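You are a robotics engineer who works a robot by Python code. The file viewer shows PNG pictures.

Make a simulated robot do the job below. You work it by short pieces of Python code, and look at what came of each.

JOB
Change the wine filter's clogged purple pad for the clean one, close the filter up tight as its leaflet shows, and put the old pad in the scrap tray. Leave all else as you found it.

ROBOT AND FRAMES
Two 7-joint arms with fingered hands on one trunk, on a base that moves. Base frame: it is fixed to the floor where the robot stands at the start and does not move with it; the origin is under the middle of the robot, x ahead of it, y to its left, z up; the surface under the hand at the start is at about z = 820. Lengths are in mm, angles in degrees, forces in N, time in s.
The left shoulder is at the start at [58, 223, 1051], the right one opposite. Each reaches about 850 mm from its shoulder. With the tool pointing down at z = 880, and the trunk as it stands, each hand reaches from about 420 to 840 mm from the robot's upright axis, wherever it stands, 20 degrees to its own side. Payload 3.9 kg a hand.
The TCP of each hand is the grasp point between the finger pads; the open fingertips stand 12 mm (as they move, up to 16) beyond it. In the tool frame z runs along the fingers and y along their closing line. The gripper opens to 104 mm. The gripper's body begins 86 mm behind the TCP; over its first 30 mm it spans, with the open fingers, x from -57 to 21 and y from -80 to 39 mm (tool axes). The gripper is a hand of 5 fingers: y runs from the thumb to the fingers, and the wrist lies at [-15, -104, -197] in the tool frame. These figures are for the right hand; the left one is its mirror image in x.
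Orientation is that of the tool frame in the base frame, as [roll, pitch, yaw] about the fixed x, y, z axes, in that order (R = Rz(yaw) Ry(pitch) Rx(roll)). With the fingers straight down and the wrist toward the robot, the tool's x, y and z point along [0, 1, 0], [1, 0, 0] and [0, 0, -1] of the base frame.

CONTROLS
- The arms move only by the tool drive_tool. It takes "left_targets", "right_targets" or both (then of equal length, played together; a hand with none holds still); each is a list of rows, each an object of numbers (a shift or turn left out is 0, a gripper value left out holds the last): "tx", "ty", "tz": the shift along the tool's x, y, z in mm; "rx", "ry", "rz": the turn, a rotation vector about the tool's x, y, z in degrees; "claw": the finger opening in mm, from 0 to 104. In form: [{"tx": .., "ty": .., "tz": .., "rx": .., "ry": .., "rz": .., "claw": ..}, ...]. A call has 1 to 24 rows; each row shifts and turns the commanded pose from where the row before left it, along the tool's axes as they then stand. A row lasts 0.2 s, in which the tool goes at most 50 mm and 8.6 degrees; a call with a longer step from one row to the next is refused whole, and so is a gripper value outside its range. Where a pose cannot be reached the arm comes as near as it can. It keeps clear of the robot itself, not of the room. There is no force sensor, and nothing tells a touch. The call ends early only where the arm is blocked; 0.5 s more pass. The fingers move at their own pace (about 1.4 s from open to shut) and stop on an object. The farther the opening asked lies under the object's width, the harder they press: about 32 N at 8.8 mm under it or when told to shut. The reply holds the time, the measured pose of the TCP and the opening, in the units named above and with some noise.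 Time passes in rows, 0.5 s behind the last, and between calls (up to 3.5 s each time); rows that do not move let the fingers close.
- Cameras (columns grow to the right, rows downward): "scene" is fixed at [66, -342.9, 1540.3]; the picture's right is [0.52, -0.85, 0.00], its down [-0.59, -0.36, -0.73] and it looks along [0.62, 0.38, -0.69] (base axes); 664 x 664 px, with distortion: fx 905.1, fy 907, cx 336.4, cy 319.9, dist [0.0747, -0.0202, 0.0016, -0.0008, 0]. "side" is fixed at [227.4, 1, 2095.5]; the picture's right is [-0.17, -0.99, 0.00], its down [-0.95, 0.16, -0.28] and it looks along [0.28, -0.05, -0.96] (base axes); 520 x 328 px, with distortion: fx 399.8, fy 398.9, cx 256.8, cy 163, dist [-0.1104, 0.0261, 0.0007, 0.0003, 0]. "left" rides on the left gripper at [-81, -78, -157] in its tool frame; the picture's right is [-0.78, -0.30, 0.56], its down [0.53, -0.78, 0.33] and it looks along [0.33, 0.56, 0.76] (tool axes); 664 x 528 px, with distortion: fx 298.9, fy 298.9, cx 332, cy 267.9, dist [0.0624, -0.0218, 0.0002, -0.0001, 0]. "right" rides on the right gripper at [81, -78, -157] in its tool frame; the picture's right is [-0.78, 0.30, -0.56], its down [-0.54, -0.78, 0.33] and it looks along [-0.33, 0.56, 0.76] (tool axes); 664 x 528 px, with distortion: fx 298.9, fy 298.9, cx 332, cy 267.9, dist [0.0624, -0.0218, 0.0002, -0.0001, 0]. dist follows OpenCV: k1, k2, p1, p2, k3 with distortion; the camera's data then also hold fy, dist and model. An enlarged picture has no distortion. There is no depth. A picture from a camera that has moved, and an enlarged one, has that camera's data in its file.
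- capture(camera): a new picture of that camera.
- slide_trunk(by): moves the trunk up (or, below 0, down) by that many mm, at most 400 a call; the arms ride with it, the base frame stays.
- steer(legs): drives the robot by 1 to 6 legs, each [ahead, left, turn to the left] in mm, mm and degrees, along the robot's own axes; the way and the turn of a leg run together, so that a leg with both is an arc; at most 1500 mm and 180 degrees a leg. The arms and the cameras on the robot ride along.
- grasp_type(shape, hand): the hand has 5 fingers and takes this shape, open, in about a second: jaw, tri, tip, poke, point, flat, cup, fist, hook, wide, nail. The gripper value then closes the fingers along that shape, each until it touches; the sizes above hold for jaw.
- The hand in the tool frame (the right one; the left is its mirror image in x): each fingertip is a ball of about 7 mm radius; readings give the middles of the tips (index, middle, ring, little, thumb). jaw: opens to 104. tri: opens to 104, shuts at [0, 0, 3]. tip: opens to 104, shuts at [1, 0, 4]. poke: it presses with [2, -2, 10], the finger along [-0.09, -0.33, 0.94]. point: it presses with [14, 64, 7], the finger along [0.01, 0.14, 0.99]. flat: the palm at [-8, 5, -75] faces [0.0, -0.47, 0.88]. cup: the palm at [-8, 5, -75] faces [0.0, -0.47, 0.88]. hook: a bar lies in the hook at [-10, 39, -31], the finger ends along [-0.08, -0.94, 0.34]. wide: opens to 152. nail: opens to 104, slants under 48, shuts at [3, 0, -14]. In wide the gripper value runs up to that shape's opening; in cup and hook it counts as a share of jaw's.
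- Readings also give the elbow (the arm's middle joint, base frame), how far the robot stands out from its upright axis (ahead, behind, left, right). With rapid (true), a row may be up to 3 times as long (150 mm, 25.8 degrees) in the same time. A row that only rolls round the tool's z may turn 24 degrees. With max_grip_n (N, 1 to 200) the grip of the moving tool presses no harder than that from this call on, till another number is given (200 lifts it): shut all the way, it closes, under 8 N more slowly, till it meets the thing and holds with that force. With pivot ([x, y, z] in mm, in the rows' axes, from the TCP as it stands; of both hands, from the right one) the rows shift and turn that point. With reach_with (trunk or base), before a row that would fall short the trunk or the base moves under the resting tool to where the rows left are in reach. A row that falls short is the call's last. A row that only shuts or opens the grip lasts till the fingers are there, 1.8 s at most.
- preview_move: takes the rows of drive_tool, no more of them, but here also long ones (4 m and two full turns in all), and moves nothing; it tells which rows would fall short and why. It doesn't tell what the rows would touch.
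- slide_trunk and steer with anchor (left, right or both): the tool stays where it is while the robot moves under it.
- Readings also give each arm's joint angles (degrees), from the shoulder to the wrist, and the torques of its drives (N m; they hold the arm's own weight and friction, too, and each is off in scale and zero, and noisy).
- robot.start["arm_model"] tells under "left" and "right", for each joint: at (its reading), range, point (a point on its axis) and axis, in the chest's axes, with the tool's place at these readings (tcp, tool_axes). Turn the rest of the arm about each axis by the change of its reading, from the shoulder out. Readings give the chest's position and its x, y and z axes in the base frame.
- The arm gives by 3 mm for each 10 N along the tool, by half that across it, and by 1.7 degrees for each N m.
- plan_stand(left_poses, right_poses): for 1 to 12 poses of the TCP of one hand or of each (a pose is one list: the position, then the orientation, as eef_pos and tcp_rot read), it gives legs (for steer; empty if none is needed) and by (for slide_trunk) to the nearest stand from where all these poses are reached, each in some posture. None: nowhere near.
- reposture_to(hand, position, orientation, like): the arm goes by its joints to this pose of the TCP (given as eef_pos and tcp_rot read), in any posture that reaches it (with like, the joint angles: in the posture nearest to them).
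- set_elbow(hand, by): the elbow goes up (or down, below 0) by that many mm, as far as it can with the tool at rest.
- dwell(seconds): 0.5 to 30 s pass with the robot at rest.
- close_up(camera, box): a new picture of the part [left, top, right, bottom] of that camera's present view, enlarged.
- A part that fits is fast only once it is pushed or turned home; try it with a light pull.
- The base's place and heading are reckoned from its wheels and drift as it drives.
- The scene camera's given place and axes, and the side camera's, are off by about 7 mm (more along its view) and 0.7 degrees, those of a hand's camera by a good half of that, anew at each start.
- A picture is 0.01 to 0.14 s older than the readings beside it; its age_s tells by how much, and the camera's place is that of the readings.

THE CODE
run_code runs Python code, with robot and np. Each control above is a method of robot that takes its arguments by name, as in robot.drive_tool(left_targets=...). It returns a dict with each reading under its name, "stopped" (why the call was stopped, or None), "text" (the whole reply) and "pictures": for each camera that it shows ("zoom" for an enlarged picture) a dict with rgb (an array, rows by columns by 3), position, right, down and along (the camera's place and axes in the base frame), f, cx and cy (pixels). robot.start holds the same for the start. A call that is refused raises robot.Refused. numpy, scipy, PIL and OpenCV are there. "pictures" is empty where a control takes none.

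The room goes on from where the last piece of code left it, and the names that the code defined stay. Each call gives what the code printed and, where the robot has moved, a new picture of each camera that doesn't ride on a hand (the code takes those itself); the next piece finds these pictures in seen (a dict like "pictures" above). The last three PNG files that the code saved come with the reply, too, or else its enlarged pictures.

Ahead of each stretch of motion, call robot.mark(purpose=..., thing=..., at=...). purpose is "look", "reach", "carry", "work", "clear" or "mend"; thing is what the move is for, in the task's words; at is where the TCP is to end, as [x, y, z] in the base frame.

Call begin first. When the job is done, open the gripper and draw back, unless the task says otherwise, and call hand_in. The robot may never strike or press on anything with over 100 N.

Request:
begin()

```text
The code runs in /workdir/runs/start0.
t: 0.0
left_eef_pos: [600.8, 61.8, 1028.1]
left_tcp_rot: [-179.9, -0.1, 90.0]
left_grip_width: 103.4
left_shape: jaw
left_fingertips: [[-6.2, 58.4, 2.8], [10.7, 59.4, 4.9], [27.8, 60.0, -0.5], [43.0, 56.8, -19.7], [-0.4, -59.0, 1.9]]
left_joint angles: [90.9, 9.6, -41.3, 84.8, 36.5, -112.3, 43.2]
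left_joint torques: [17.43, -0.32, 5.7, 2.69, -0.68, 0.72, 0.09]
left_elbow: [380.3, 265.7, 1014.4]
right_eef_pos: [473.2, -279.1, 1038.8]
right_tcp_rot: [-179.9, -0.2, 90.0]
right_grip_width: 103.5
right_shape: jaw
right_fingertips: [[5.7, 58.1, 2.1], [-9.6, 58.8, 3.4], [-28.5, 59.1, -0.2], [-43.1, 57.4, -18.4], [0.6, -59.0, 2.0]]
right_joint angles: [91.3, 56.4, -39.9, 116.3, -107.3, 108.5, -133.6]
right_joint torques: [10.99, 1.25, 4.74, -0.22, -0.54, -0.6, -0.09]
right_elbow: [248.8, -489.0, 1037.3]
trunk travel left (down, up): [-175.0, 216.0]
robot x, y, heading: [-1.8, 3.0, -0.1]
stands out: [677.0, 423.0, 337.0, 570.0]
chest position: [21.2, -1.7, 1055.0]
chest axes: [[0.9856, 0.0002, -0.1689], [0.0, 1.0, 0.0013], [0.1689, -0.0013, 0.9856]]
at 0 s; pictures: scene, side
```

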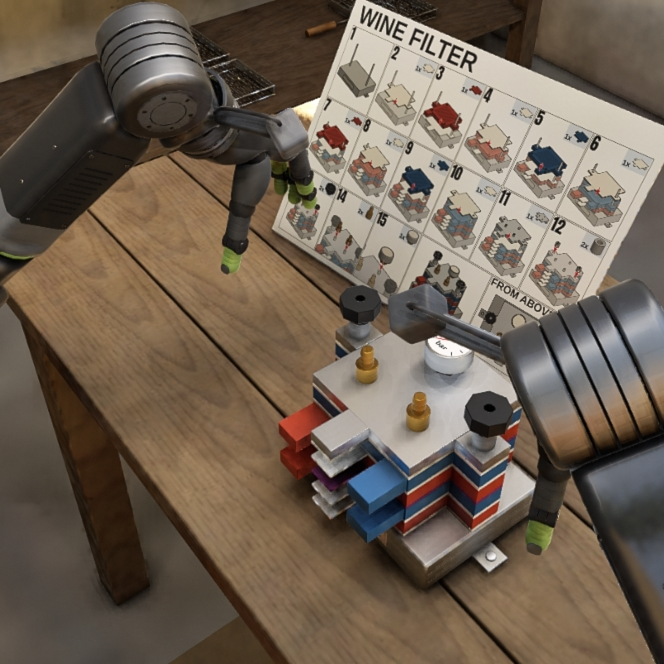

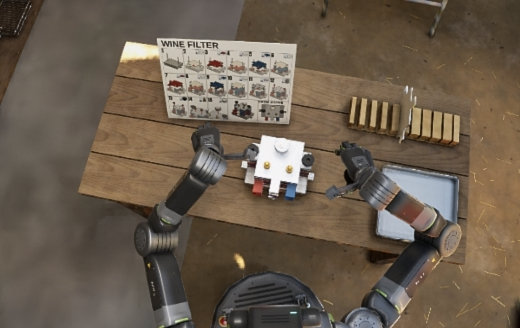

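```python
from PIL import Image
import numpy as np
print(robot.start.keys())
print({k:(v.keys() if isinstance(v,dict) else None) for k,v in robot.start['pictures'].items()})
def save(p,name):
    Image.fromarray(np.asarray(p['rgb']).astype(np.uint8)).save(name)
r=robot.close_up(camera='scene',box=[270,0,664,394]); print(r['text']); save(r['pictures']['zoom'],'a.png')
r=robot.close_up(camera='side',box=[150,30,305,130]); save(r['pictures']['zoom'],'b.png')
r=robot.close_up(camera='side',box=[335,70,485,250]); save(r['pictures']['zoom'],'c.png')
print(robot.start['arm_model'])
```

```text
dict_keys(['stopped', 'text', 't', 'left_eef_pos', 'left_tcp_rot', 'left_grip_width', 'left_shape', 'left_fingertips', 'left_joint angles', 'left_joint torques', 'left_elbow', 'right_eef_pos', 'right_tcp_rot', 'right_grip_width', 'right_shape', 'right_fingertips', 'right_joint angles', 'right_joint torques', 'right_elbow', 'trunk travel left (down, up)', 'robot x, y, heading', 'stands out', 'chest position', 'chest axes', 'pictures', 'arm_model'])
{'scene': dict_keys(['position', 'right', 'down', 'along', 'f', 'cx', 'cy', 'fy', 'dist', 'model', 'age_s', 'rgb']), 'right': dict_keys(['position', 'right', 'down', 'along', 'f', 'cx', 'cy', 'fy', 'dist', 'model', 'age_s', 'rgb']), 'left': dict_keys(['position', 'right', 'down', 'along', 'f', 'cx', 'cy', 'fy', 'dist', 'model', 'age_s', 'rgb']), 'side': dict_keys(['position', 'right', 'down', 'along', 'f', 'cx', 'cy', 'fy', 'dist', 'model', 'age_s', 'rgb'])}
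1.70 times; it has an f, cx and cy of its own
{'left': {'at': [90.86, 9.6, -41.26, 84.83, 36.46, -112.3, 43.16], 'range': [[-66.0, 170.0], [-23.0, 147.0], [-147.0, 147.0], [2.0, 144.0], [-164.0, 164.0], [-115.0, 115.0], [-172.0, 172.0]], 'point': [[37.5, 154.9, 0.1], [37.5, 224.4, 0.0], [134.4, 240.8, 1.7], [362.4, 266.0, 20.7], [399.8, 209.3, 92.5], [437.9, 79.5, 247.3], [478.0, 79.4, 209.6]], 'axis': [[-0.0002, -1.0, 0.0013], [-0.0174, 0.0013, 0.9998], [-0.9859, -0.1666, -0.0169], [0.1366, -0.742, -0.6563], [-0.1852, 0.6317, -0.7528], [-0.4684, -0.7302, -0.4974], [-0.7289, 0.0012, 0.6846]], 'slides': [False, False, False, False, False, False, False], 'tcp': [574.3, 64.1, 70.7], 'tool_axes': [[0.0002, 1.0, -0.0016], [0.9854, 0.0001, 0.1701], [0.1701, -0.0016, -0.9854]]}, 'right': {'at': [91.29, 56.38, -39.91, 116.27, -107.35, 108.48, -133.59], 'range': [[-66.0, 170.0], [-23.0, 147.0], [-147.0, 147.0], [2.0, 144.0], [-164.0, 164.0], [-115.0, 115.0], [-172.0, 172.0]], 'point': [[37.4, -152.2, 0.5], [37.4, -221.7, 0.6], [91.8, -303.5, 2.1], [229.0, -487.4, 21.0], [264.5, -432.6, 95.2], [309.1, -291.1, 237.6], [349.2, -291.2, 200.0]], 'axis': [[-0.0002, -1.0, 0.0013], [0.0248, -0.0013, -0.9997], [0.5534, -0.8328, 0.0148], [-0.6545, -0.4238, 0.6261], [0.217, 0.688, 0.6925], [-0.4961, 0.6887, -0.5287], [0.7285, -0.001, -0.685]], 'slides': [False, False, False, False, False, False, False], 'tcp': [445.5, -276.4, 60.9], 'tool_axes': [[0.0, 1.0, -0.0015], [0.9855, 0.0003, 0.1696], [0.1696, -0.0015, -0.9855]]}}
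at 0 s; pictures: a.png, b.png, c.png
```

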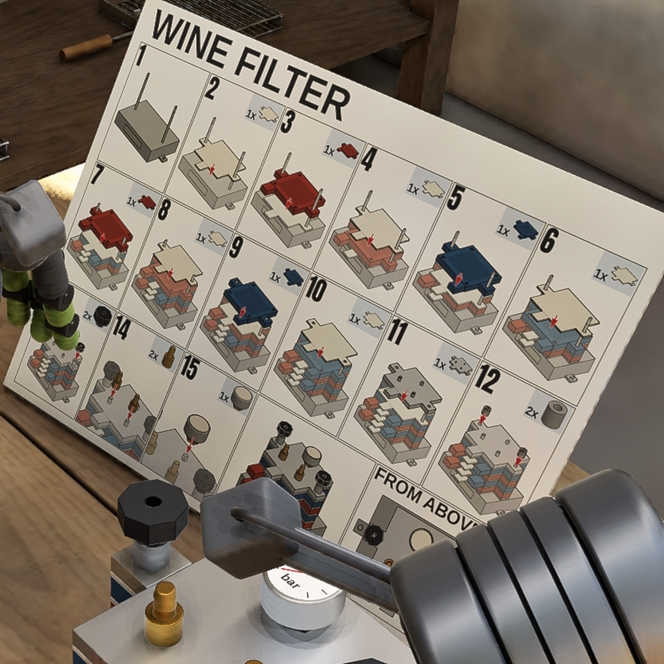

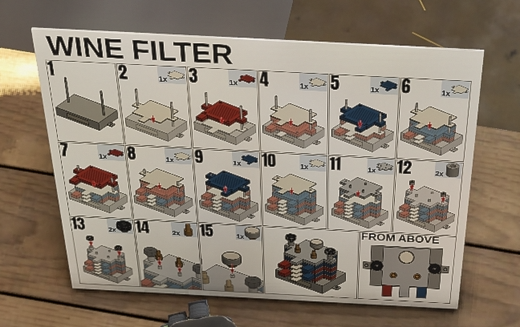

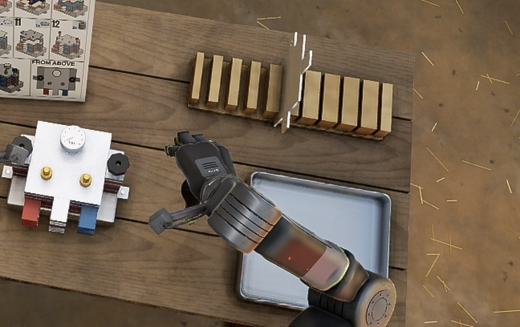

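```python
def zoom(cam,box,name,scale=1):
    r=robot.close_up(camera=cam,box=box); p=r['pictures']['zoom']
    im=Image.fromarray(np.asarray(p['rgb']).astype(np.uint8))
    if scale!=1: im=im.resize((int(im.width*scale),int(im.height*scale)),Image.LANCZOS)
    im.save(name); return p
z1=zoom('scene',[265,270,545,600],'a.png',1.5)
z2=zoom('scene',[300,30,490,220],'b.png',1.5)
z3=zoom('scene',[470,100,660,310],'c.png',1.5)
```

```text
at 0 s; pictures: a.png, b.png, c.png
```

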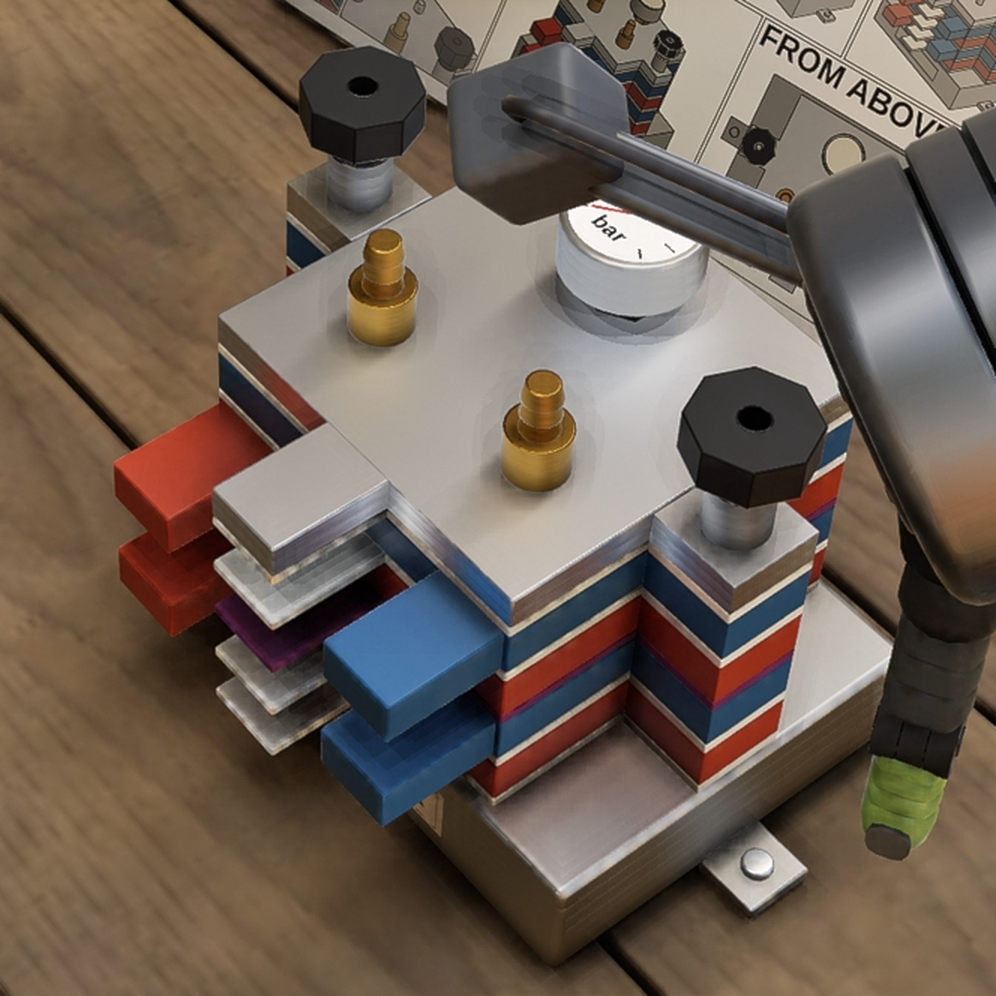

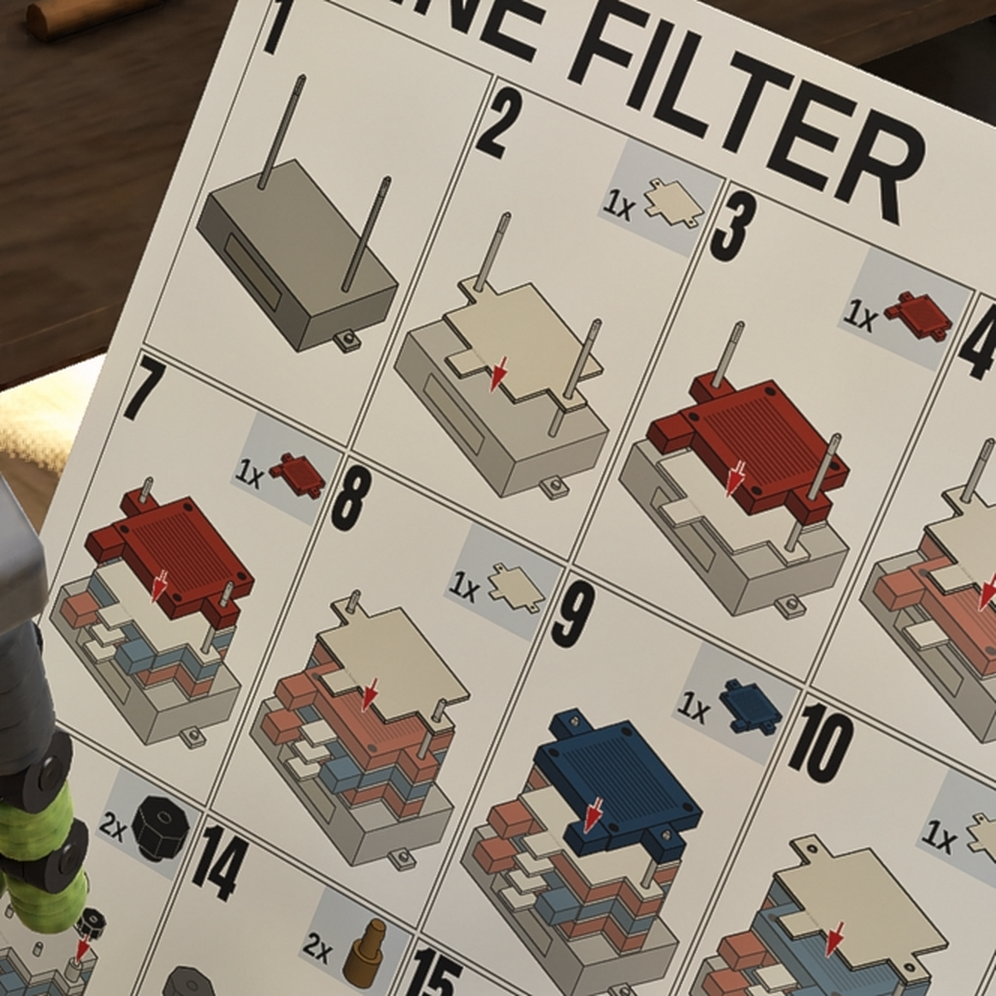

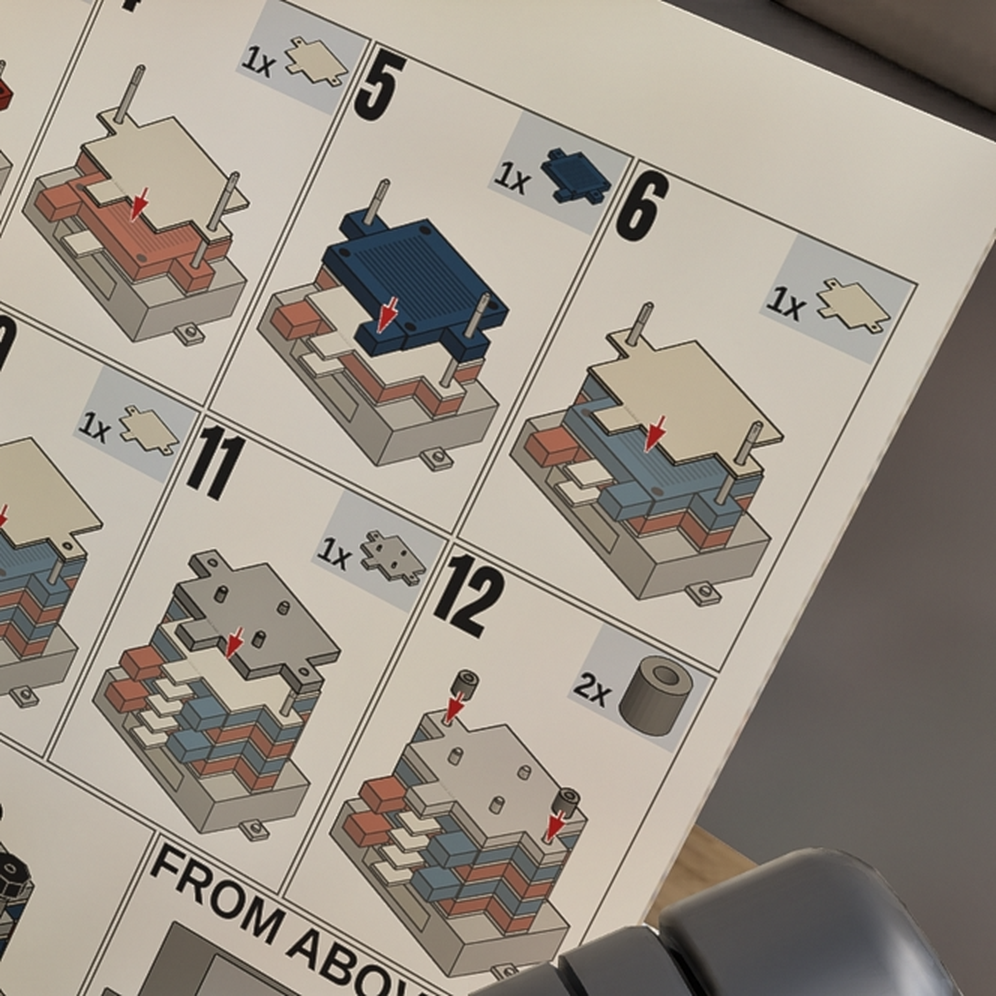

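```python
def cap(cam,name,scale=1):
    r=robot.capture(camera=cam); p=r['pictures'][cam]
    im=Image.fromarray(np.asarray(p['rgb']).astype(np.uint8))
    if scale!=1: im=im.resize((int(im.width*scale),int(im.height*scale)),Image.LANCZOS)
    im.save(name); return p
pl0=cap('left','a.png',1.5); pr0=cap('right','b.png',1.5)
z4=zoom('side',[340,75,470,157],'c.png',2)
```

```text
at 0 s; pictures: a.png, b.png, c.png
```

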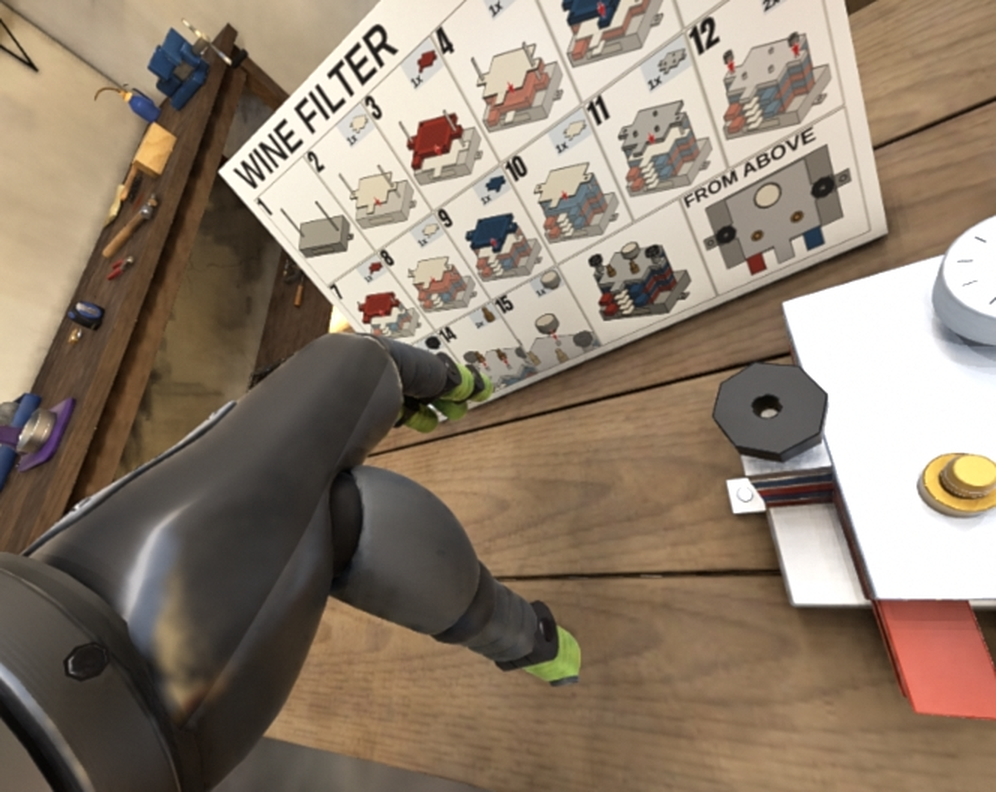

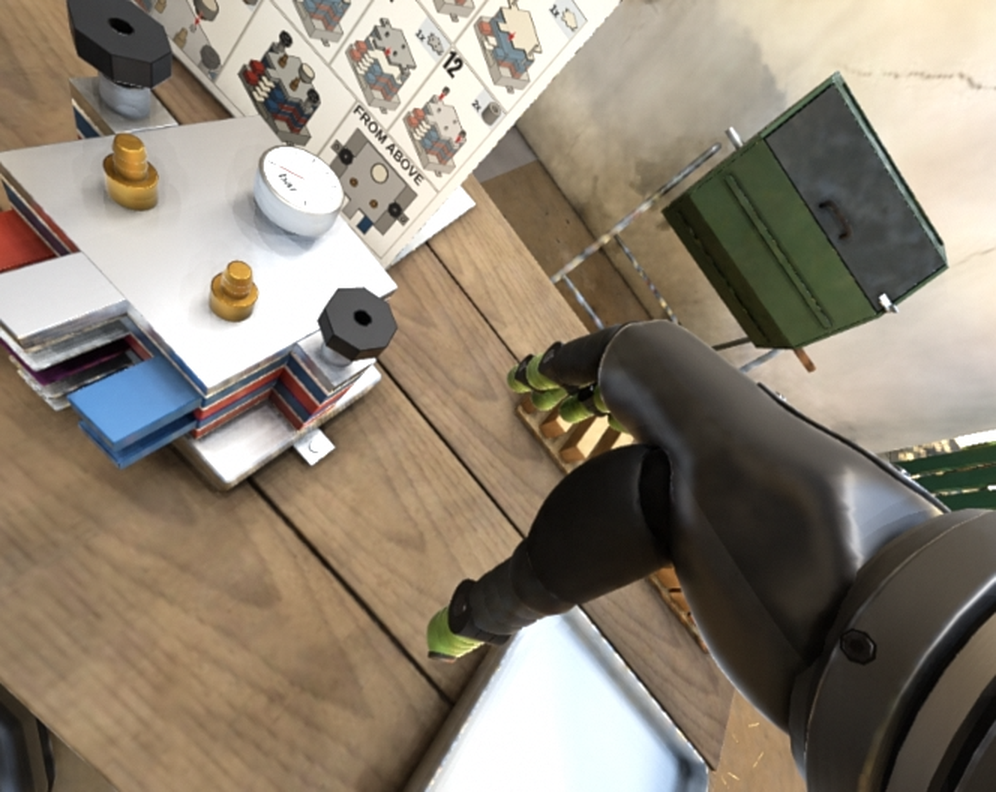

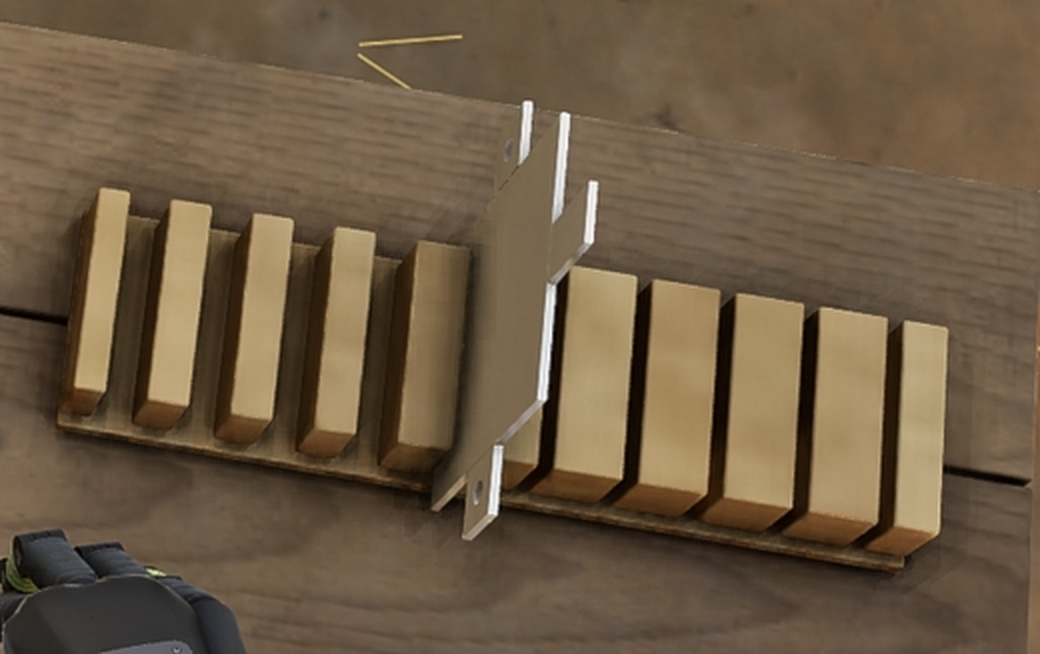

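```python
import cv2
from scipy.spatial.transform import Rotation as Rot
from scipy.optimize import least_squares
np.set_printoptions(precision=1,suppress=True,linewidth=160)
def camR(p): return np.array([p['right'],p['down'],p['along']],float)
def Kd(p):
    K=np.array([[p['f'],0,p['cx']],[0,p.get('fy',p['f']) or p['f'],p['cy']],[0,0,1]],float)
    d=np.array(p.get('dist',[0]*5) if p.get('dist',None) is not None else [0]*5,float)
    return K,d
def ray(p,uv):
    K,d=Kd(p); n=cv2.undistortPoints(np.array([[uv]],float),K,d)[0,0]
    v=camR(p).T@np.array([n[0],n[1],1]); return np.array(p['position'],float),v/np.linalg.norm(v)
def proj(p,X):
    X=np.atleast_2d(np.array(X,float)); K,d=Kd(p)
    Xc=(X-np.array(p['position']))@camR(p).T
    uv,_=cv2.projectPoints(Xc,np.zeros(3),np.zeros(3),K,d); return uv[:,0,:]
def onz(p,uv,z):
    o,v=ray(p,uv); return o+v*(z-o[2])/v[2]
def tri(obs):
    A=np.zeros((3,3));b=np.zeros(3);rs=[ray(p,uv) for p,uv in obs]
    for o,v in rs:
        M=np.eye(3)-np.outer(v,v);A+=M;b+=M@o
    X=np.linalg.solve(A,b); return X,[round(float(np.linalg.norm(np.cross(X-o,v))),1) for o,v in rs]
for k,v in z1.items():
    if k!='rgb': print(k,v)
for k,v in pl0.items():
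    if k!='rgb': print(k,v)
zs=zoom('side',[232,125,326,210],'a.png',2)
zr=zoom('right',[0,0,290,340],'b.png',1.5)
zl=zoom('left',[440,130,664,500],'c.png',1.5)
print(zs['rgb'].shape,zr['rgb'].shape,zl['rgb'].shape)
```

```text
position [  66.  -342.9 1540.3]
right [ 0.5 -0.9  0. ]
down [-0.6 -0.4 -0.7]
along [ 0.6  0.4 -0.7]
f 1838.1
cx 193.3
cy 101.1
age_s 0.044
position [ 523.3  -19.2 1184.3]
right [-0.3 -0.8 -0.6]
down [-0.8  0.5 -0.3]
along [ 0.6  0.3 -0.8]
f 298.9
cx 332.0
cy 267.9
fy 298.9
dist [ 0.1 -0.   0.  -0.   0. ]
model radial
age_s 0.026
(327, 520, 3) (524, 664, 3) (524, 664, 3)
at 0 s; pictures: a.png, b.png, c.png
```

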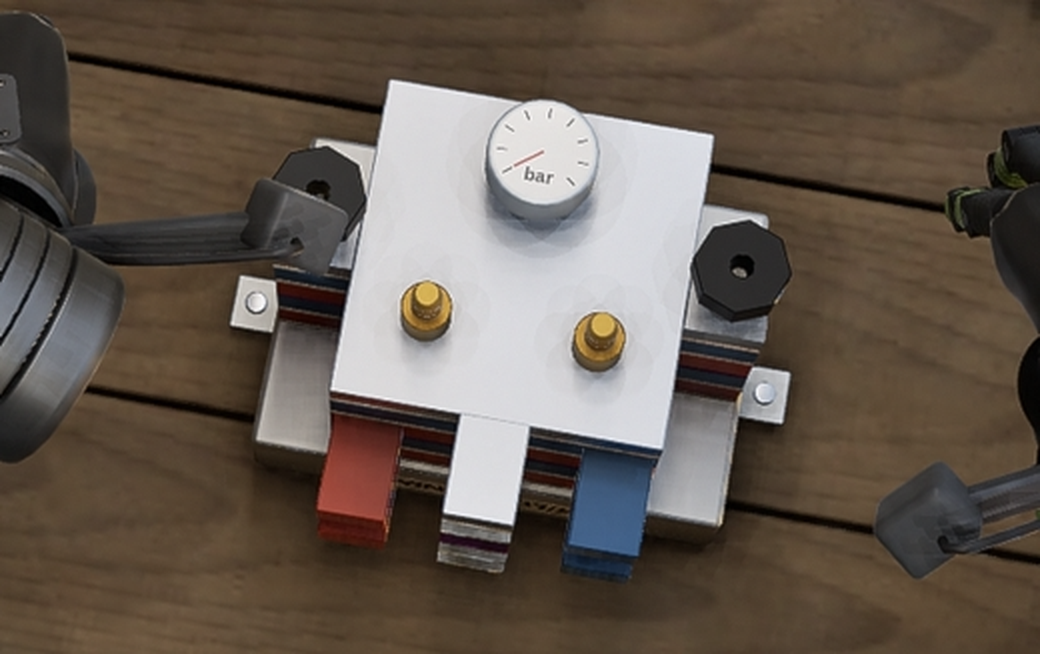

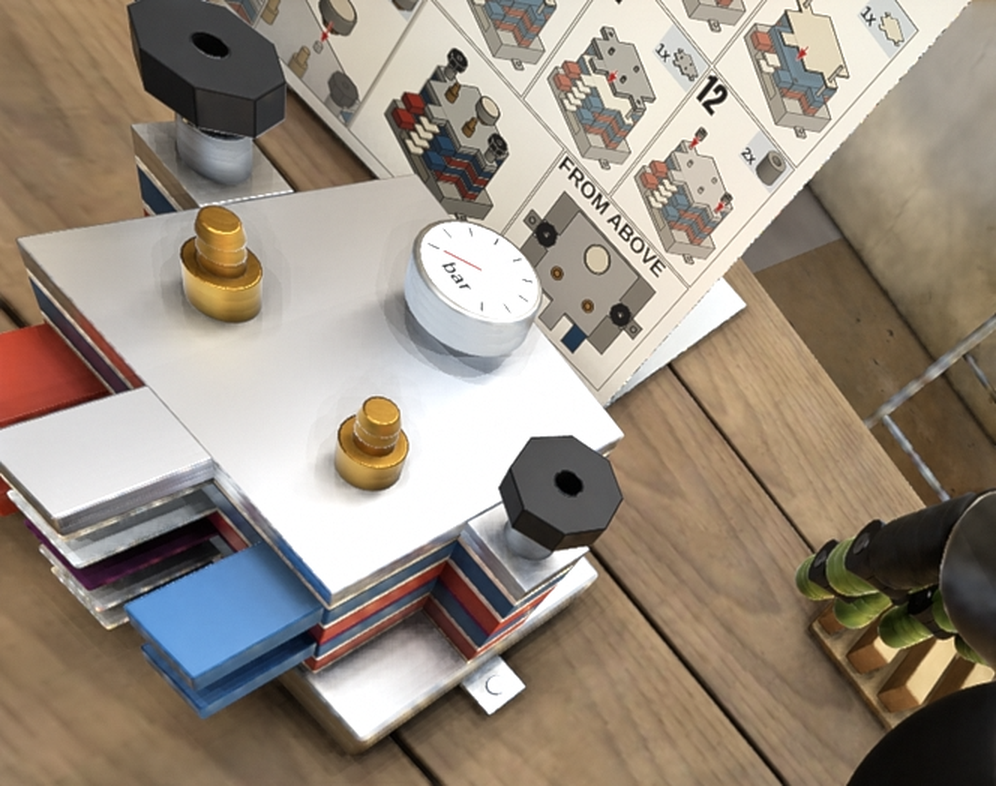

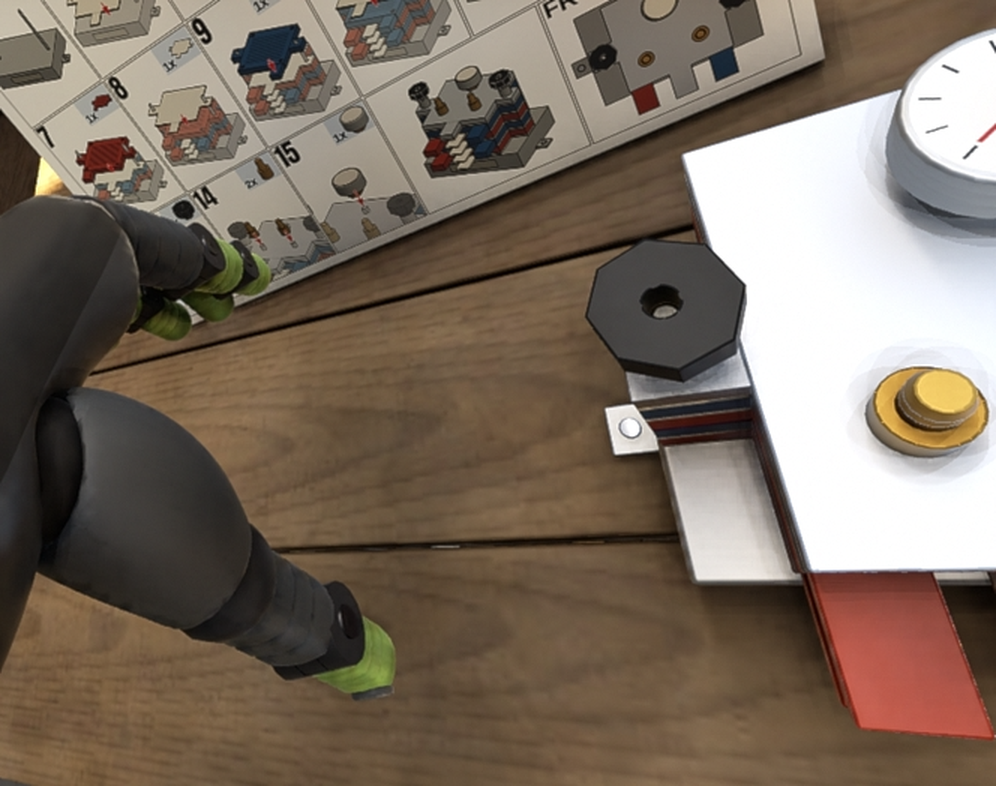

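```python
def S(p,uv,s): return (p,((uv[0]+.5)/s-.5,(uv[1]+.5)/s-.5))
F={
'knobL':dict(sc=(363,86),sd=(318,190),r=(209,44),l=(661,301)),
'knobR':dict(sc=(753,417),sd=(742,265),r=(568,482)),
'FL':dict(sc=(219,316),sd=(331,392),r=(18,240),l=(808,571)),
'FR':dict(sc=(513,600),sd=(663,447),r=(331,594)),
'BL':dict(sd=(390,80),r=(414,175),l=(683,156)),
'BR':dict(sd=(714,134),r=(622,436)),
'tabOL':dict(sc=(214,487),sd=(444,515)),
'tabOR':dict(sc=(273,546),sd=(513,526),r=(56,521)),
'tabRL':dict(sc=(328,423),sd=(461,414),r=(146,386)),
'tabRR':dict(sc=(387,481),sd=(529,426),r=(213,460)),
'barbL':dict(sc=(383,240),sd=(428,294),r=(217,222),l=(945,392)),
'barbR':dict(sc=(543,382),sd=(603,326),r=(379,411)),
'redOL':dict(sc=(114,463),sd=(317,509),l=(860,727)),
'redOR':dict(sc=(168,517),sd=(385,519)),
'blueOL':dict(sc=(323,647),sd=(570,546),r=(124,605)),
'blueOR':dict(sc=(386,709),sd=(639,557),r=(189,679)),
'boltR':dict(sc=(757,862),sd=(764,393),r=(494,685)),
'boltL':dict(sd=(256,301),l=(630,428)),
'baseFR':dict(sc=(563,897),sd=(722,527),r=(362,741)),
'baseFL':dict(sd=(254,441),l=(694,582)),
}
C0={'sc':(z1,1.5),'sd':(zs,2),'r':(zr,1.5),'l':(zl,1.5)}
for k,o in F.items():
    X,e=tri([S(C0[c][0],uv,C0[c][1]) for c,uv in o.items()]); print(k,X,list(o),e)
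```

```text
knobL [589.1 -45.3 997.3] ['sc', 'sd', 'r', 'l'] [1.3, 4.4, 3.4, 6.3]
knobR [ 530.  -198.8 1002. ] ['sc', 'sd', 'r'] [2.3, 1.7, 2.8]
FL [522.2 -37.6 955.4] ['sc', 'sd', 'r', 'l'] [1.2, 5.4, 4.2, 6.9]
FR [ 476.1 -161.3  959.6] ['sc', 'sd', 'r'] [2.8, 2.3, 3.2]
BL [643.7 -82.7 955. ] ['sd', 'r', 'l'] [4.9, 2.9, 5.6]
BR [ 594.2 -205.8  964.1] ['sd', 'r'] [2.1, 2.1]
tabOL [462.9 -75.7 962. ] ['sc', 'sd'] [1.0, 1.0]
tabOR [ 456.7 -100.   960.7] ['sc', 'sd', 'r'] [2.7, 2.0, 3.6]
tabRL [502.2 -88.9 960.6] ['sc', 'sd', 'r'] [2.8, 1.1, 3.3]
tabRR [ 493.3 -113.5  960. ] ['sc', 'sd', 'r'] [2.9, 1.4, 3.3]
barbL [544.4 -79.1 988. ] ['sc', 'sd', 'r', 'l'] [0.2, 5.0, 3.2, 6.0]
barbR [ 517.6 -144.8  995.4] ['sc', 'sd', 'r'] [2.2, 0.8, 2.4]
redOL [483.3 -25.3 919.8] ['sc', 'sd', 'l'] [0.5, 5.2, 5.6]
redOR [471.9 -54.6 926.5] ['sc', 'sd'] [1.9, 1.9]
blueOL [ 449.  -120.5  942. ] ['sc', 'sd', 'r'] [3.5, 3.0, 4.9]
blueOR [ 439.5 -145.3  943. ] ['sc', 'sd', 'r'] [3.2, 3.1, 4.2]
boltR [ 521.9 -226.4  826.4] ['sc', 'sd', 'r'] [2.5, 4.0, 5.0]
boltL [583.6 -16.9 886.2] ['sd', 'l'] [5.0, 5.0]
baseFR [ 461.8 -191.2  860.8] ['sc', 'sd', 'r'] [2.9, 4.2, 5.2]
baseFL [527.7  -5.8 873.5] ['sd', 'l'] [5.5, 5.5]
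at 0 s; pictures: none, as the robot has not moved
```

```python
ps=robot.start['pictures']['side']; pc=robot.start['pictures']['scene']
for n,uv in dict(tFL=(79,191),tFR=(464,264),tBR=(476,96),tBL=(126,42),leafL=(167,117),leafR=(290,124)).items(): print(n,onz(ps,uv,820))
for n,uv in dict(trayBL=(384,164),trayBR=(459,176),trayFL=(376,236)).items(): print(n,onz(ps,uv,845))
for n,uv,z in [('rack front left',(57,425),828),('rack front right',(905,563),828),('rack back left',(85,213),828),('div0 front',(88,388),870),('div0 back',(115,190),870),('tab top a',(595,182),1000),('tab top b',(591,243),1000),('edge a',(565,114),960),('edge b',(541,402),960),('hole f',(479,492),895),('hole b',(509,148),895)]:
    print(n,onz(*S(z4,uv,2),z))
za=zoom('scene',[380,400,500,560],'a.png',1.5)
zb=zoom('scene',[270,400,400,545],'b.png',1.5)
zc=zoom('scene',[435,375,545,485],'c.png',1.5)
```

```text
tFL [602.7 537.2 820. ]
tFR [ 151.3 -658.8  820. ]
tBR [ 711.9 -891.8  820. ]
tBL [1147.6  338.4  820. ]
leafL [814.8 215.2 820. ]
leafR [ 715.4 -199.4  820. ]
trayBL [ 514.9 -474.2  845. ]
trayBR [ 430.9 -715.8  845. ]
trayFL [ 290.8 -389.   845. ]
rack front left [ 667.5 -389.2  828. ]
rack front right [ 539.4 -744.   828. ]
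rack back left [ 766.7 -426.3  828. ]
div0 front [ 667.4 -393.6  870. ]
div0 back [ 757.5 -427.9  870. ]
tab top a [ 672.  -571.4 1000. ]
tab top b [ 646.7 -562.3 1000. ]
edge a [ 720.3 -588.9  960. ]
edge b [ 597.9 -543.2  960. ]
hole f [ 584.2 -537.2  895. ]
hole b [ 736.8 -593.9  895. ]
at 0 s; pictures: a.png, b.png, c.png
```

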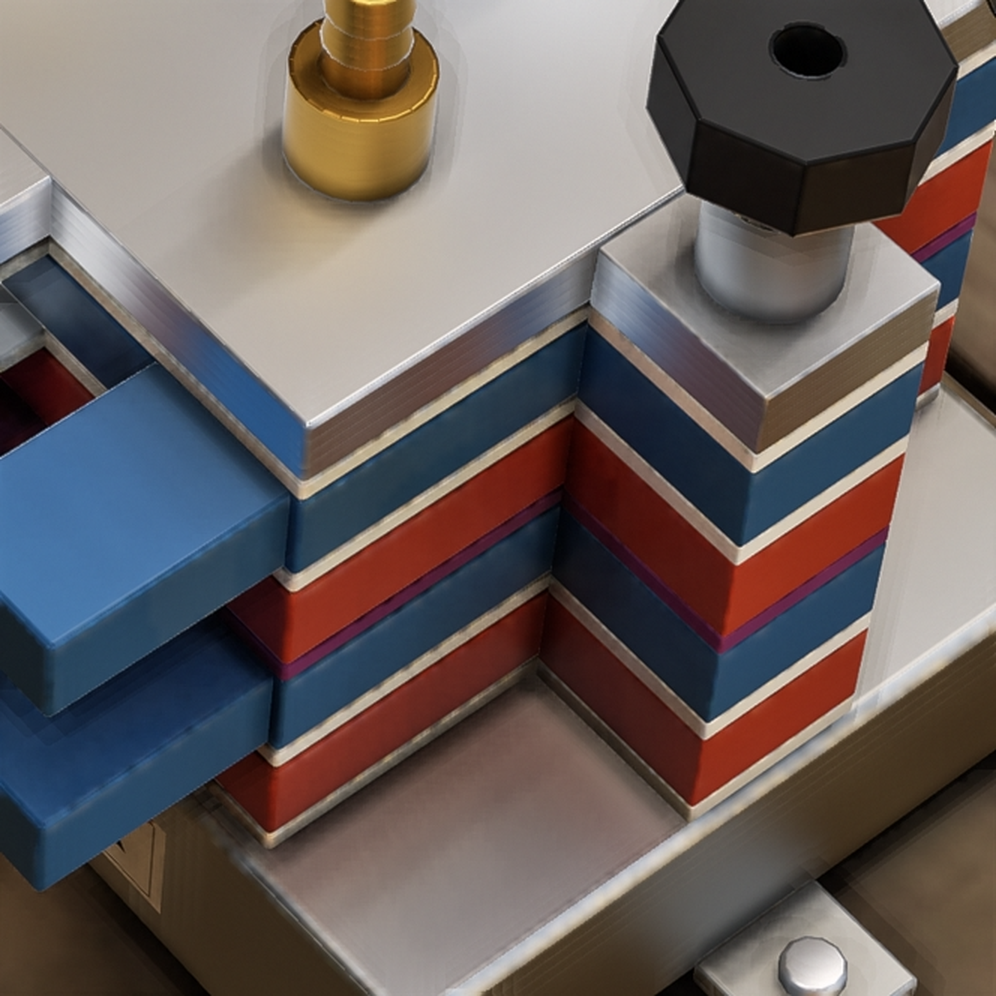

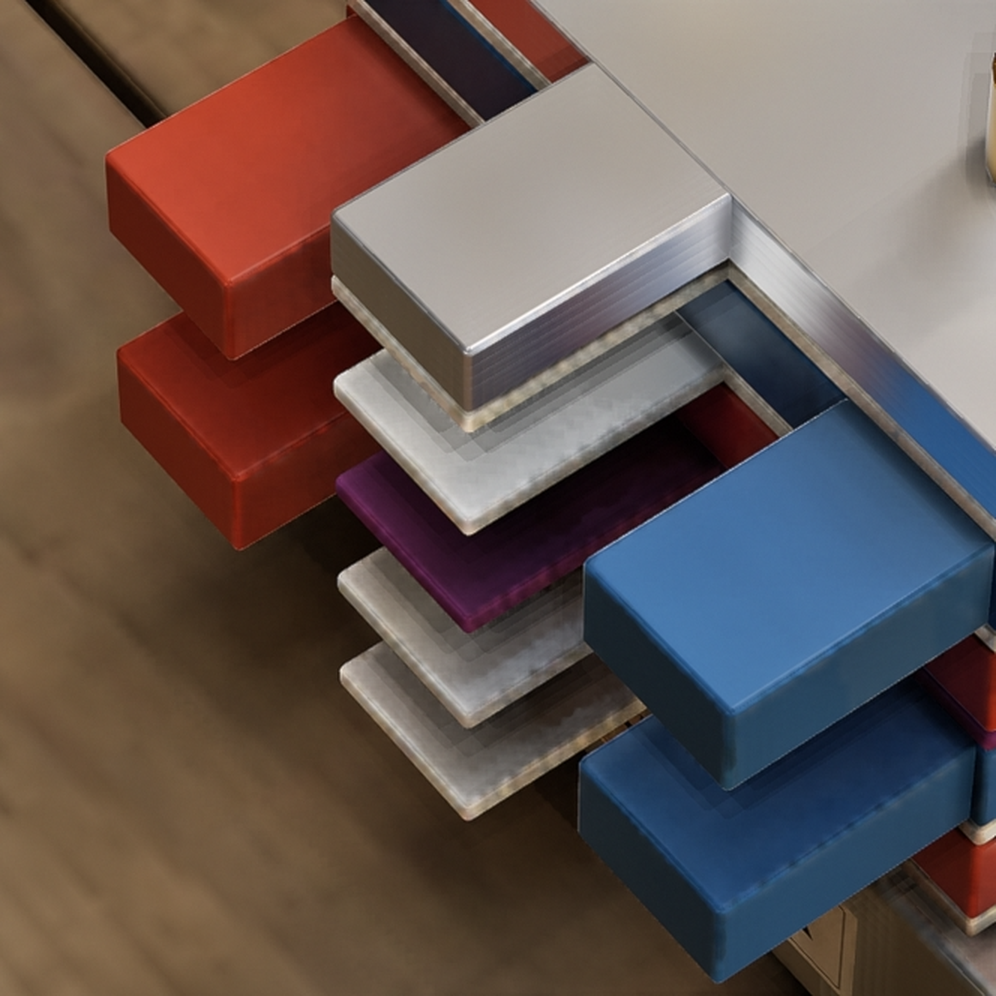

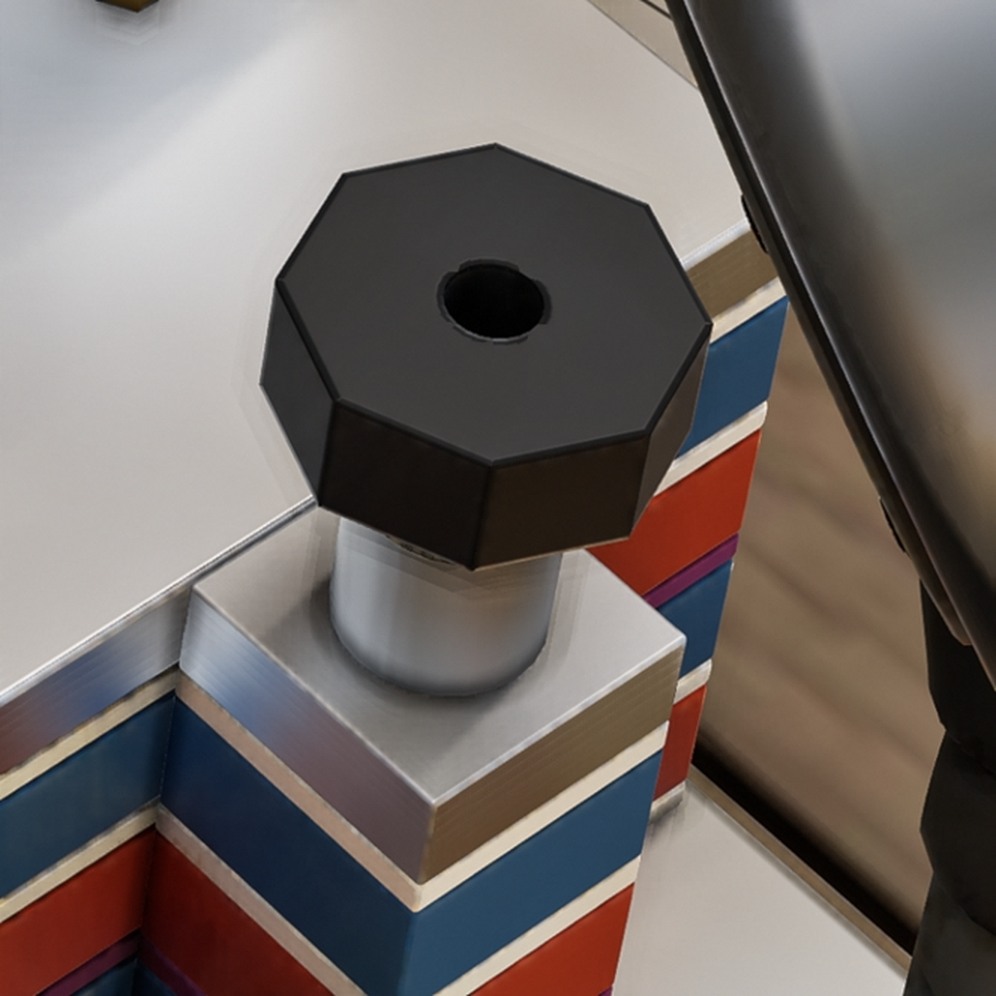

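```python
names=['cx','cy','yaw','zt','a','b','e','el','tl','tw','rv','zk','tt','tp','tb','bu','bv','bz','ov']
x0=dict(cx=559.5,cy=-122,yaw=-20.7,zt=960,a=65,b=65,e=16,el=33,tl=40,tw=13,rv=82,zk=1000,tt=10,tp=3,tb=15,bu=-28,bv=35,bz=992,ov=50)
def model(m):
    zt=m['zt'];a=m['a'];b=m['b'];tw=m['tw'];tl=m['tl'];st=m['tp']+m['tb']
    zblue=zt-m['tt']-m['tp']; zred=zblue-st; zpur=zred-m['tb']
    return dict(knobL=(0,m['rv'],m['zk']),knobR=(0,-m['rv'],m['zk']),FL=(-b,a,zt),FR=(-b,-a,zt),BL=(b,a,zt),BR=(b,-a,zt),
     tabOL=(-b-tl,tw,zt),tabOR=(-b-tl,-tw,zt),tabRL=(-b,tw,zt),tabRR=(-b,-tw,zt),barbL=(m['bu'],m['bv'],m['bz']),barbR=(m['bu'],-m['bv'],m['bz']),
     redOL=(-b-tl,m['ov']+tw,zred),redOR=(-b-tl,m['ov']-tw,zred),blueOL=(-b-tl,-m['ov']+tw,zblue),blueOR=(-b-tl,-m['ov']-tw,zblue),
     earRoot=(-m['e'],-a,zt),earOF=(-m['e'],-a-m['el'],zt),earOB=(m['e'],-a-m['el'],zt),earOFb=(-m['e'],-a-m['el'],zt-m['tt']-5*m['tp']-4*m['tb']),
     FR1=(-b,-a,zt-m['tt']),FR2=(-b,-a,zblue),FR4=(-b,-a,zred),FR5=(-b,-a,zpur),FR6=(-b,-a,zpur-m['tp']),FR10=(-b,-a,zblue-4*st),
     purOR=(-b-tl,-tw,zpur),purOL=(-b-tl,tw,zpur),lowOR=(-b-tl,-tw,zpur-2*st),LearOF=(-m['e'],a+m['el'],zt))
def f2b(m,q):
    c,s=np.cos(np.radians(m['yaw'])),np.sin(np.radians(m['yaw'])); q=np.array(q,float)
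    return np.stack([m['cx']+c*q[...,0]-s*q[...,1],m['cy']+s*q[...,0]+c*q[...,1],q[...,2]],-1)
OBS=[]
for k,o in F.items():
    for c,uv in o.items(): OBS.append((k,c)+S(C0[c][0],uv,C0[c][1]))
for k,uv in dict(FR=(307,427),FR1=(303,480),FR2=(302,497),FR4=(291,590),FR5=(285,664),FR6=(286,679),FR10=(270,847),earRoot=(600,246),earOF=(768,398),earOB=(939,283),earOFb=(691,820),tabRR=(50,177),knobR=(808,49)).items(): OBS.append((k,'sc')+S(za,uv,1.5))
for k,uv in dict(tabOL=(333,213),tabOR=(468,349),tabRL=(592,64),tabRR=(731,194),purOR=(469,620),purOL=(337,480),lowOR=(469,806),redOL=(106,155),redOR=(229,281),blueOL=(585,560),blueOR=(731,707)).items(): OBS.append((k,'sc')+S(zb,uv,1.5))
OBS.append(('LearOF','sc')+S(z1,(288,182),1.5)); OBS.append(('LearOF','r')+S(zr,(133,125),1.5)); OBS.append(('earOF','r')+S(zr,(519,597),1.5)); OBS.append(('earRoot','r')+S(zr,(466,521),1.5))
free=['boltR','boltL','baseFR','baseFL']; fx0=[[522,-226,826],[600,-15,826],[462,-191,861],[530,-5,861]]
cams=['sc','sd','r','l']
def adj(p,d):
    q=dict(p); R=Rot.from_rotvec(np.radians(d[3:])).as_matrix()
    q['position']=np.array(p['position'])+d[:3]
    for k in('right','down','along'): q[k]=R@np.array(p[k])
    return q
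def res(x):
    m=dict(zip(names,x[:len(names)])); D=x[len(names):len(names)+24].reshape(4,6); fr=x[len(names)+24:].reshape(-1,3)
    M=model(m); r=[]
    for k,c,p,uv in OBS:
        X=fr[free.index(k)] if k in free else f2b(m,M[k])
        q=adj(p,D[cams.index(c)]); dist=np.linalg.norm(X-q['position'])
        r+=list((proj(q,X)[0]-uv)*dist/p['f']/0.4)
    for i,c in enumerate(cams):
        s=(4.5,0.4) if i<2 else (2.3,0.25)
        r+=list(D[i,:3]/s[0])+list(D[i,3:]/s[1])
    r.append((fr[0,2]-fr[1,2])/.3); r.append((fr[2,2]-fr[3,2])/.3)
    return np.array(r)
sol=least_squares(res,np.r_[[x0[n] for n in names],np.zeros(24),np.ravel(fx0)],loss='soft_l1')
m0=dict(zip(names,sol.x)); print({k:round(v,2) for k,v in m0.items()})
D0=sol.x[len(names):len(names)+24].reshape(4,6); print(np.round(D0,2).tolist()); print(sol.x[-12:].reshape(-1,3))
rr=res(sol.x); print(np.sqrt(np.mean(rr[:2*len(OBS)]**2))*.4)
cov=np.linalg.inv(sol.jac.T@sol.jac); print(np.sqrt(np.diag(cov))[:4])
q=adj(zc,D0[0])
V=np.array([onz(*S(q,uv,1.5),m0['zk']) for uv in [(495,144),(648,205),(711,325),(647,432),(490,465),(336,401),(276,281),(343,174)]])
c=V.mean(0); print(c,np.linalg.norm(V-c,axis=1),np.degrees(np.arctan2(*(V-c)[:,1::-1].T)))
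for z in range(980,992,1): print(z,proj(q,[V[4][0],V[4][1],z])*1.5)
```

```text
{'cx': np.float64(560.98), 'cy': np.float64(-118.88), 'yaw': np.float64(-20.56), 'zt': np.float64(953.96), 'a': np.float64(64.94), 'b': np.float64(64.85), 'e': np.float64(15.18), 'el': np.float64(32.18), 'tl': np.float64(39.79), 'tw': np.float64(13.39), 'rv': np.float64(81.2), 'zk': np.float64(996.85), 'tt': np.float64(11.73), 'tp': np.float64(3.39), 'tb': np.float64(16.3), 'bu': np.float64(-30.1), 'bv': np.float64(33.61), 'bz': np.float64(988.17), 'ov': np.float64(49.56)}
[[0.35, -1.05, -7.83, 0.17, -0.49, 0.43], [1.5, 1.09, 0.25, 0.35, -0.03, -0.2], [-2.79, 3.87, 1.34, -0.54, 0.24, 0.06], [1.6, -3.94, -0.2, 0.03, -0.09, 0.0]]
[[ 521.9 -222.4  826.3]
 [ 600.7  -14.9  826.3]
 [ 462.2 -187.3  859.1]
 [ 531.7   -3.5  859.1]]
0.4328479743702174
[2.4 3.1 0.2 2.5]
[ 531.7 -195.6  996.8] [18.6 18.7 18.7 18.5 18.6 18.6 18.7 18.7] [  24.5  -21.   -66.  -110.4 -155.8  159.3  114.7   69.3]
980 [[467.2 592. ]]
981 [[468.6 584.6]]
982 [[469.9 577.1]]
983 [[471.2 569.6]]
984 [[472.6 562.2]]
985 [[473.9 554.7]]
986 [[475.3 547.1]]
987 [[476.6 539.6]]
988 [[478.  532.1]]
989 [[479.3 524.5]]
990 [[480.7 516.9]]
991 [[482.  509.4]]
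at 0 s; pictures: none, as the robot has not moved
```

```python
zoom('scene',[325,35,435,145],'a.png',1.5)
zoom('scene',[280,165,390,275],'b.png',1.5)
zk=zoom('left',[460,230,570,320],'c.png',1.5)
```

```text
at 0 s; pictures: a.png, b.png, c.png
```

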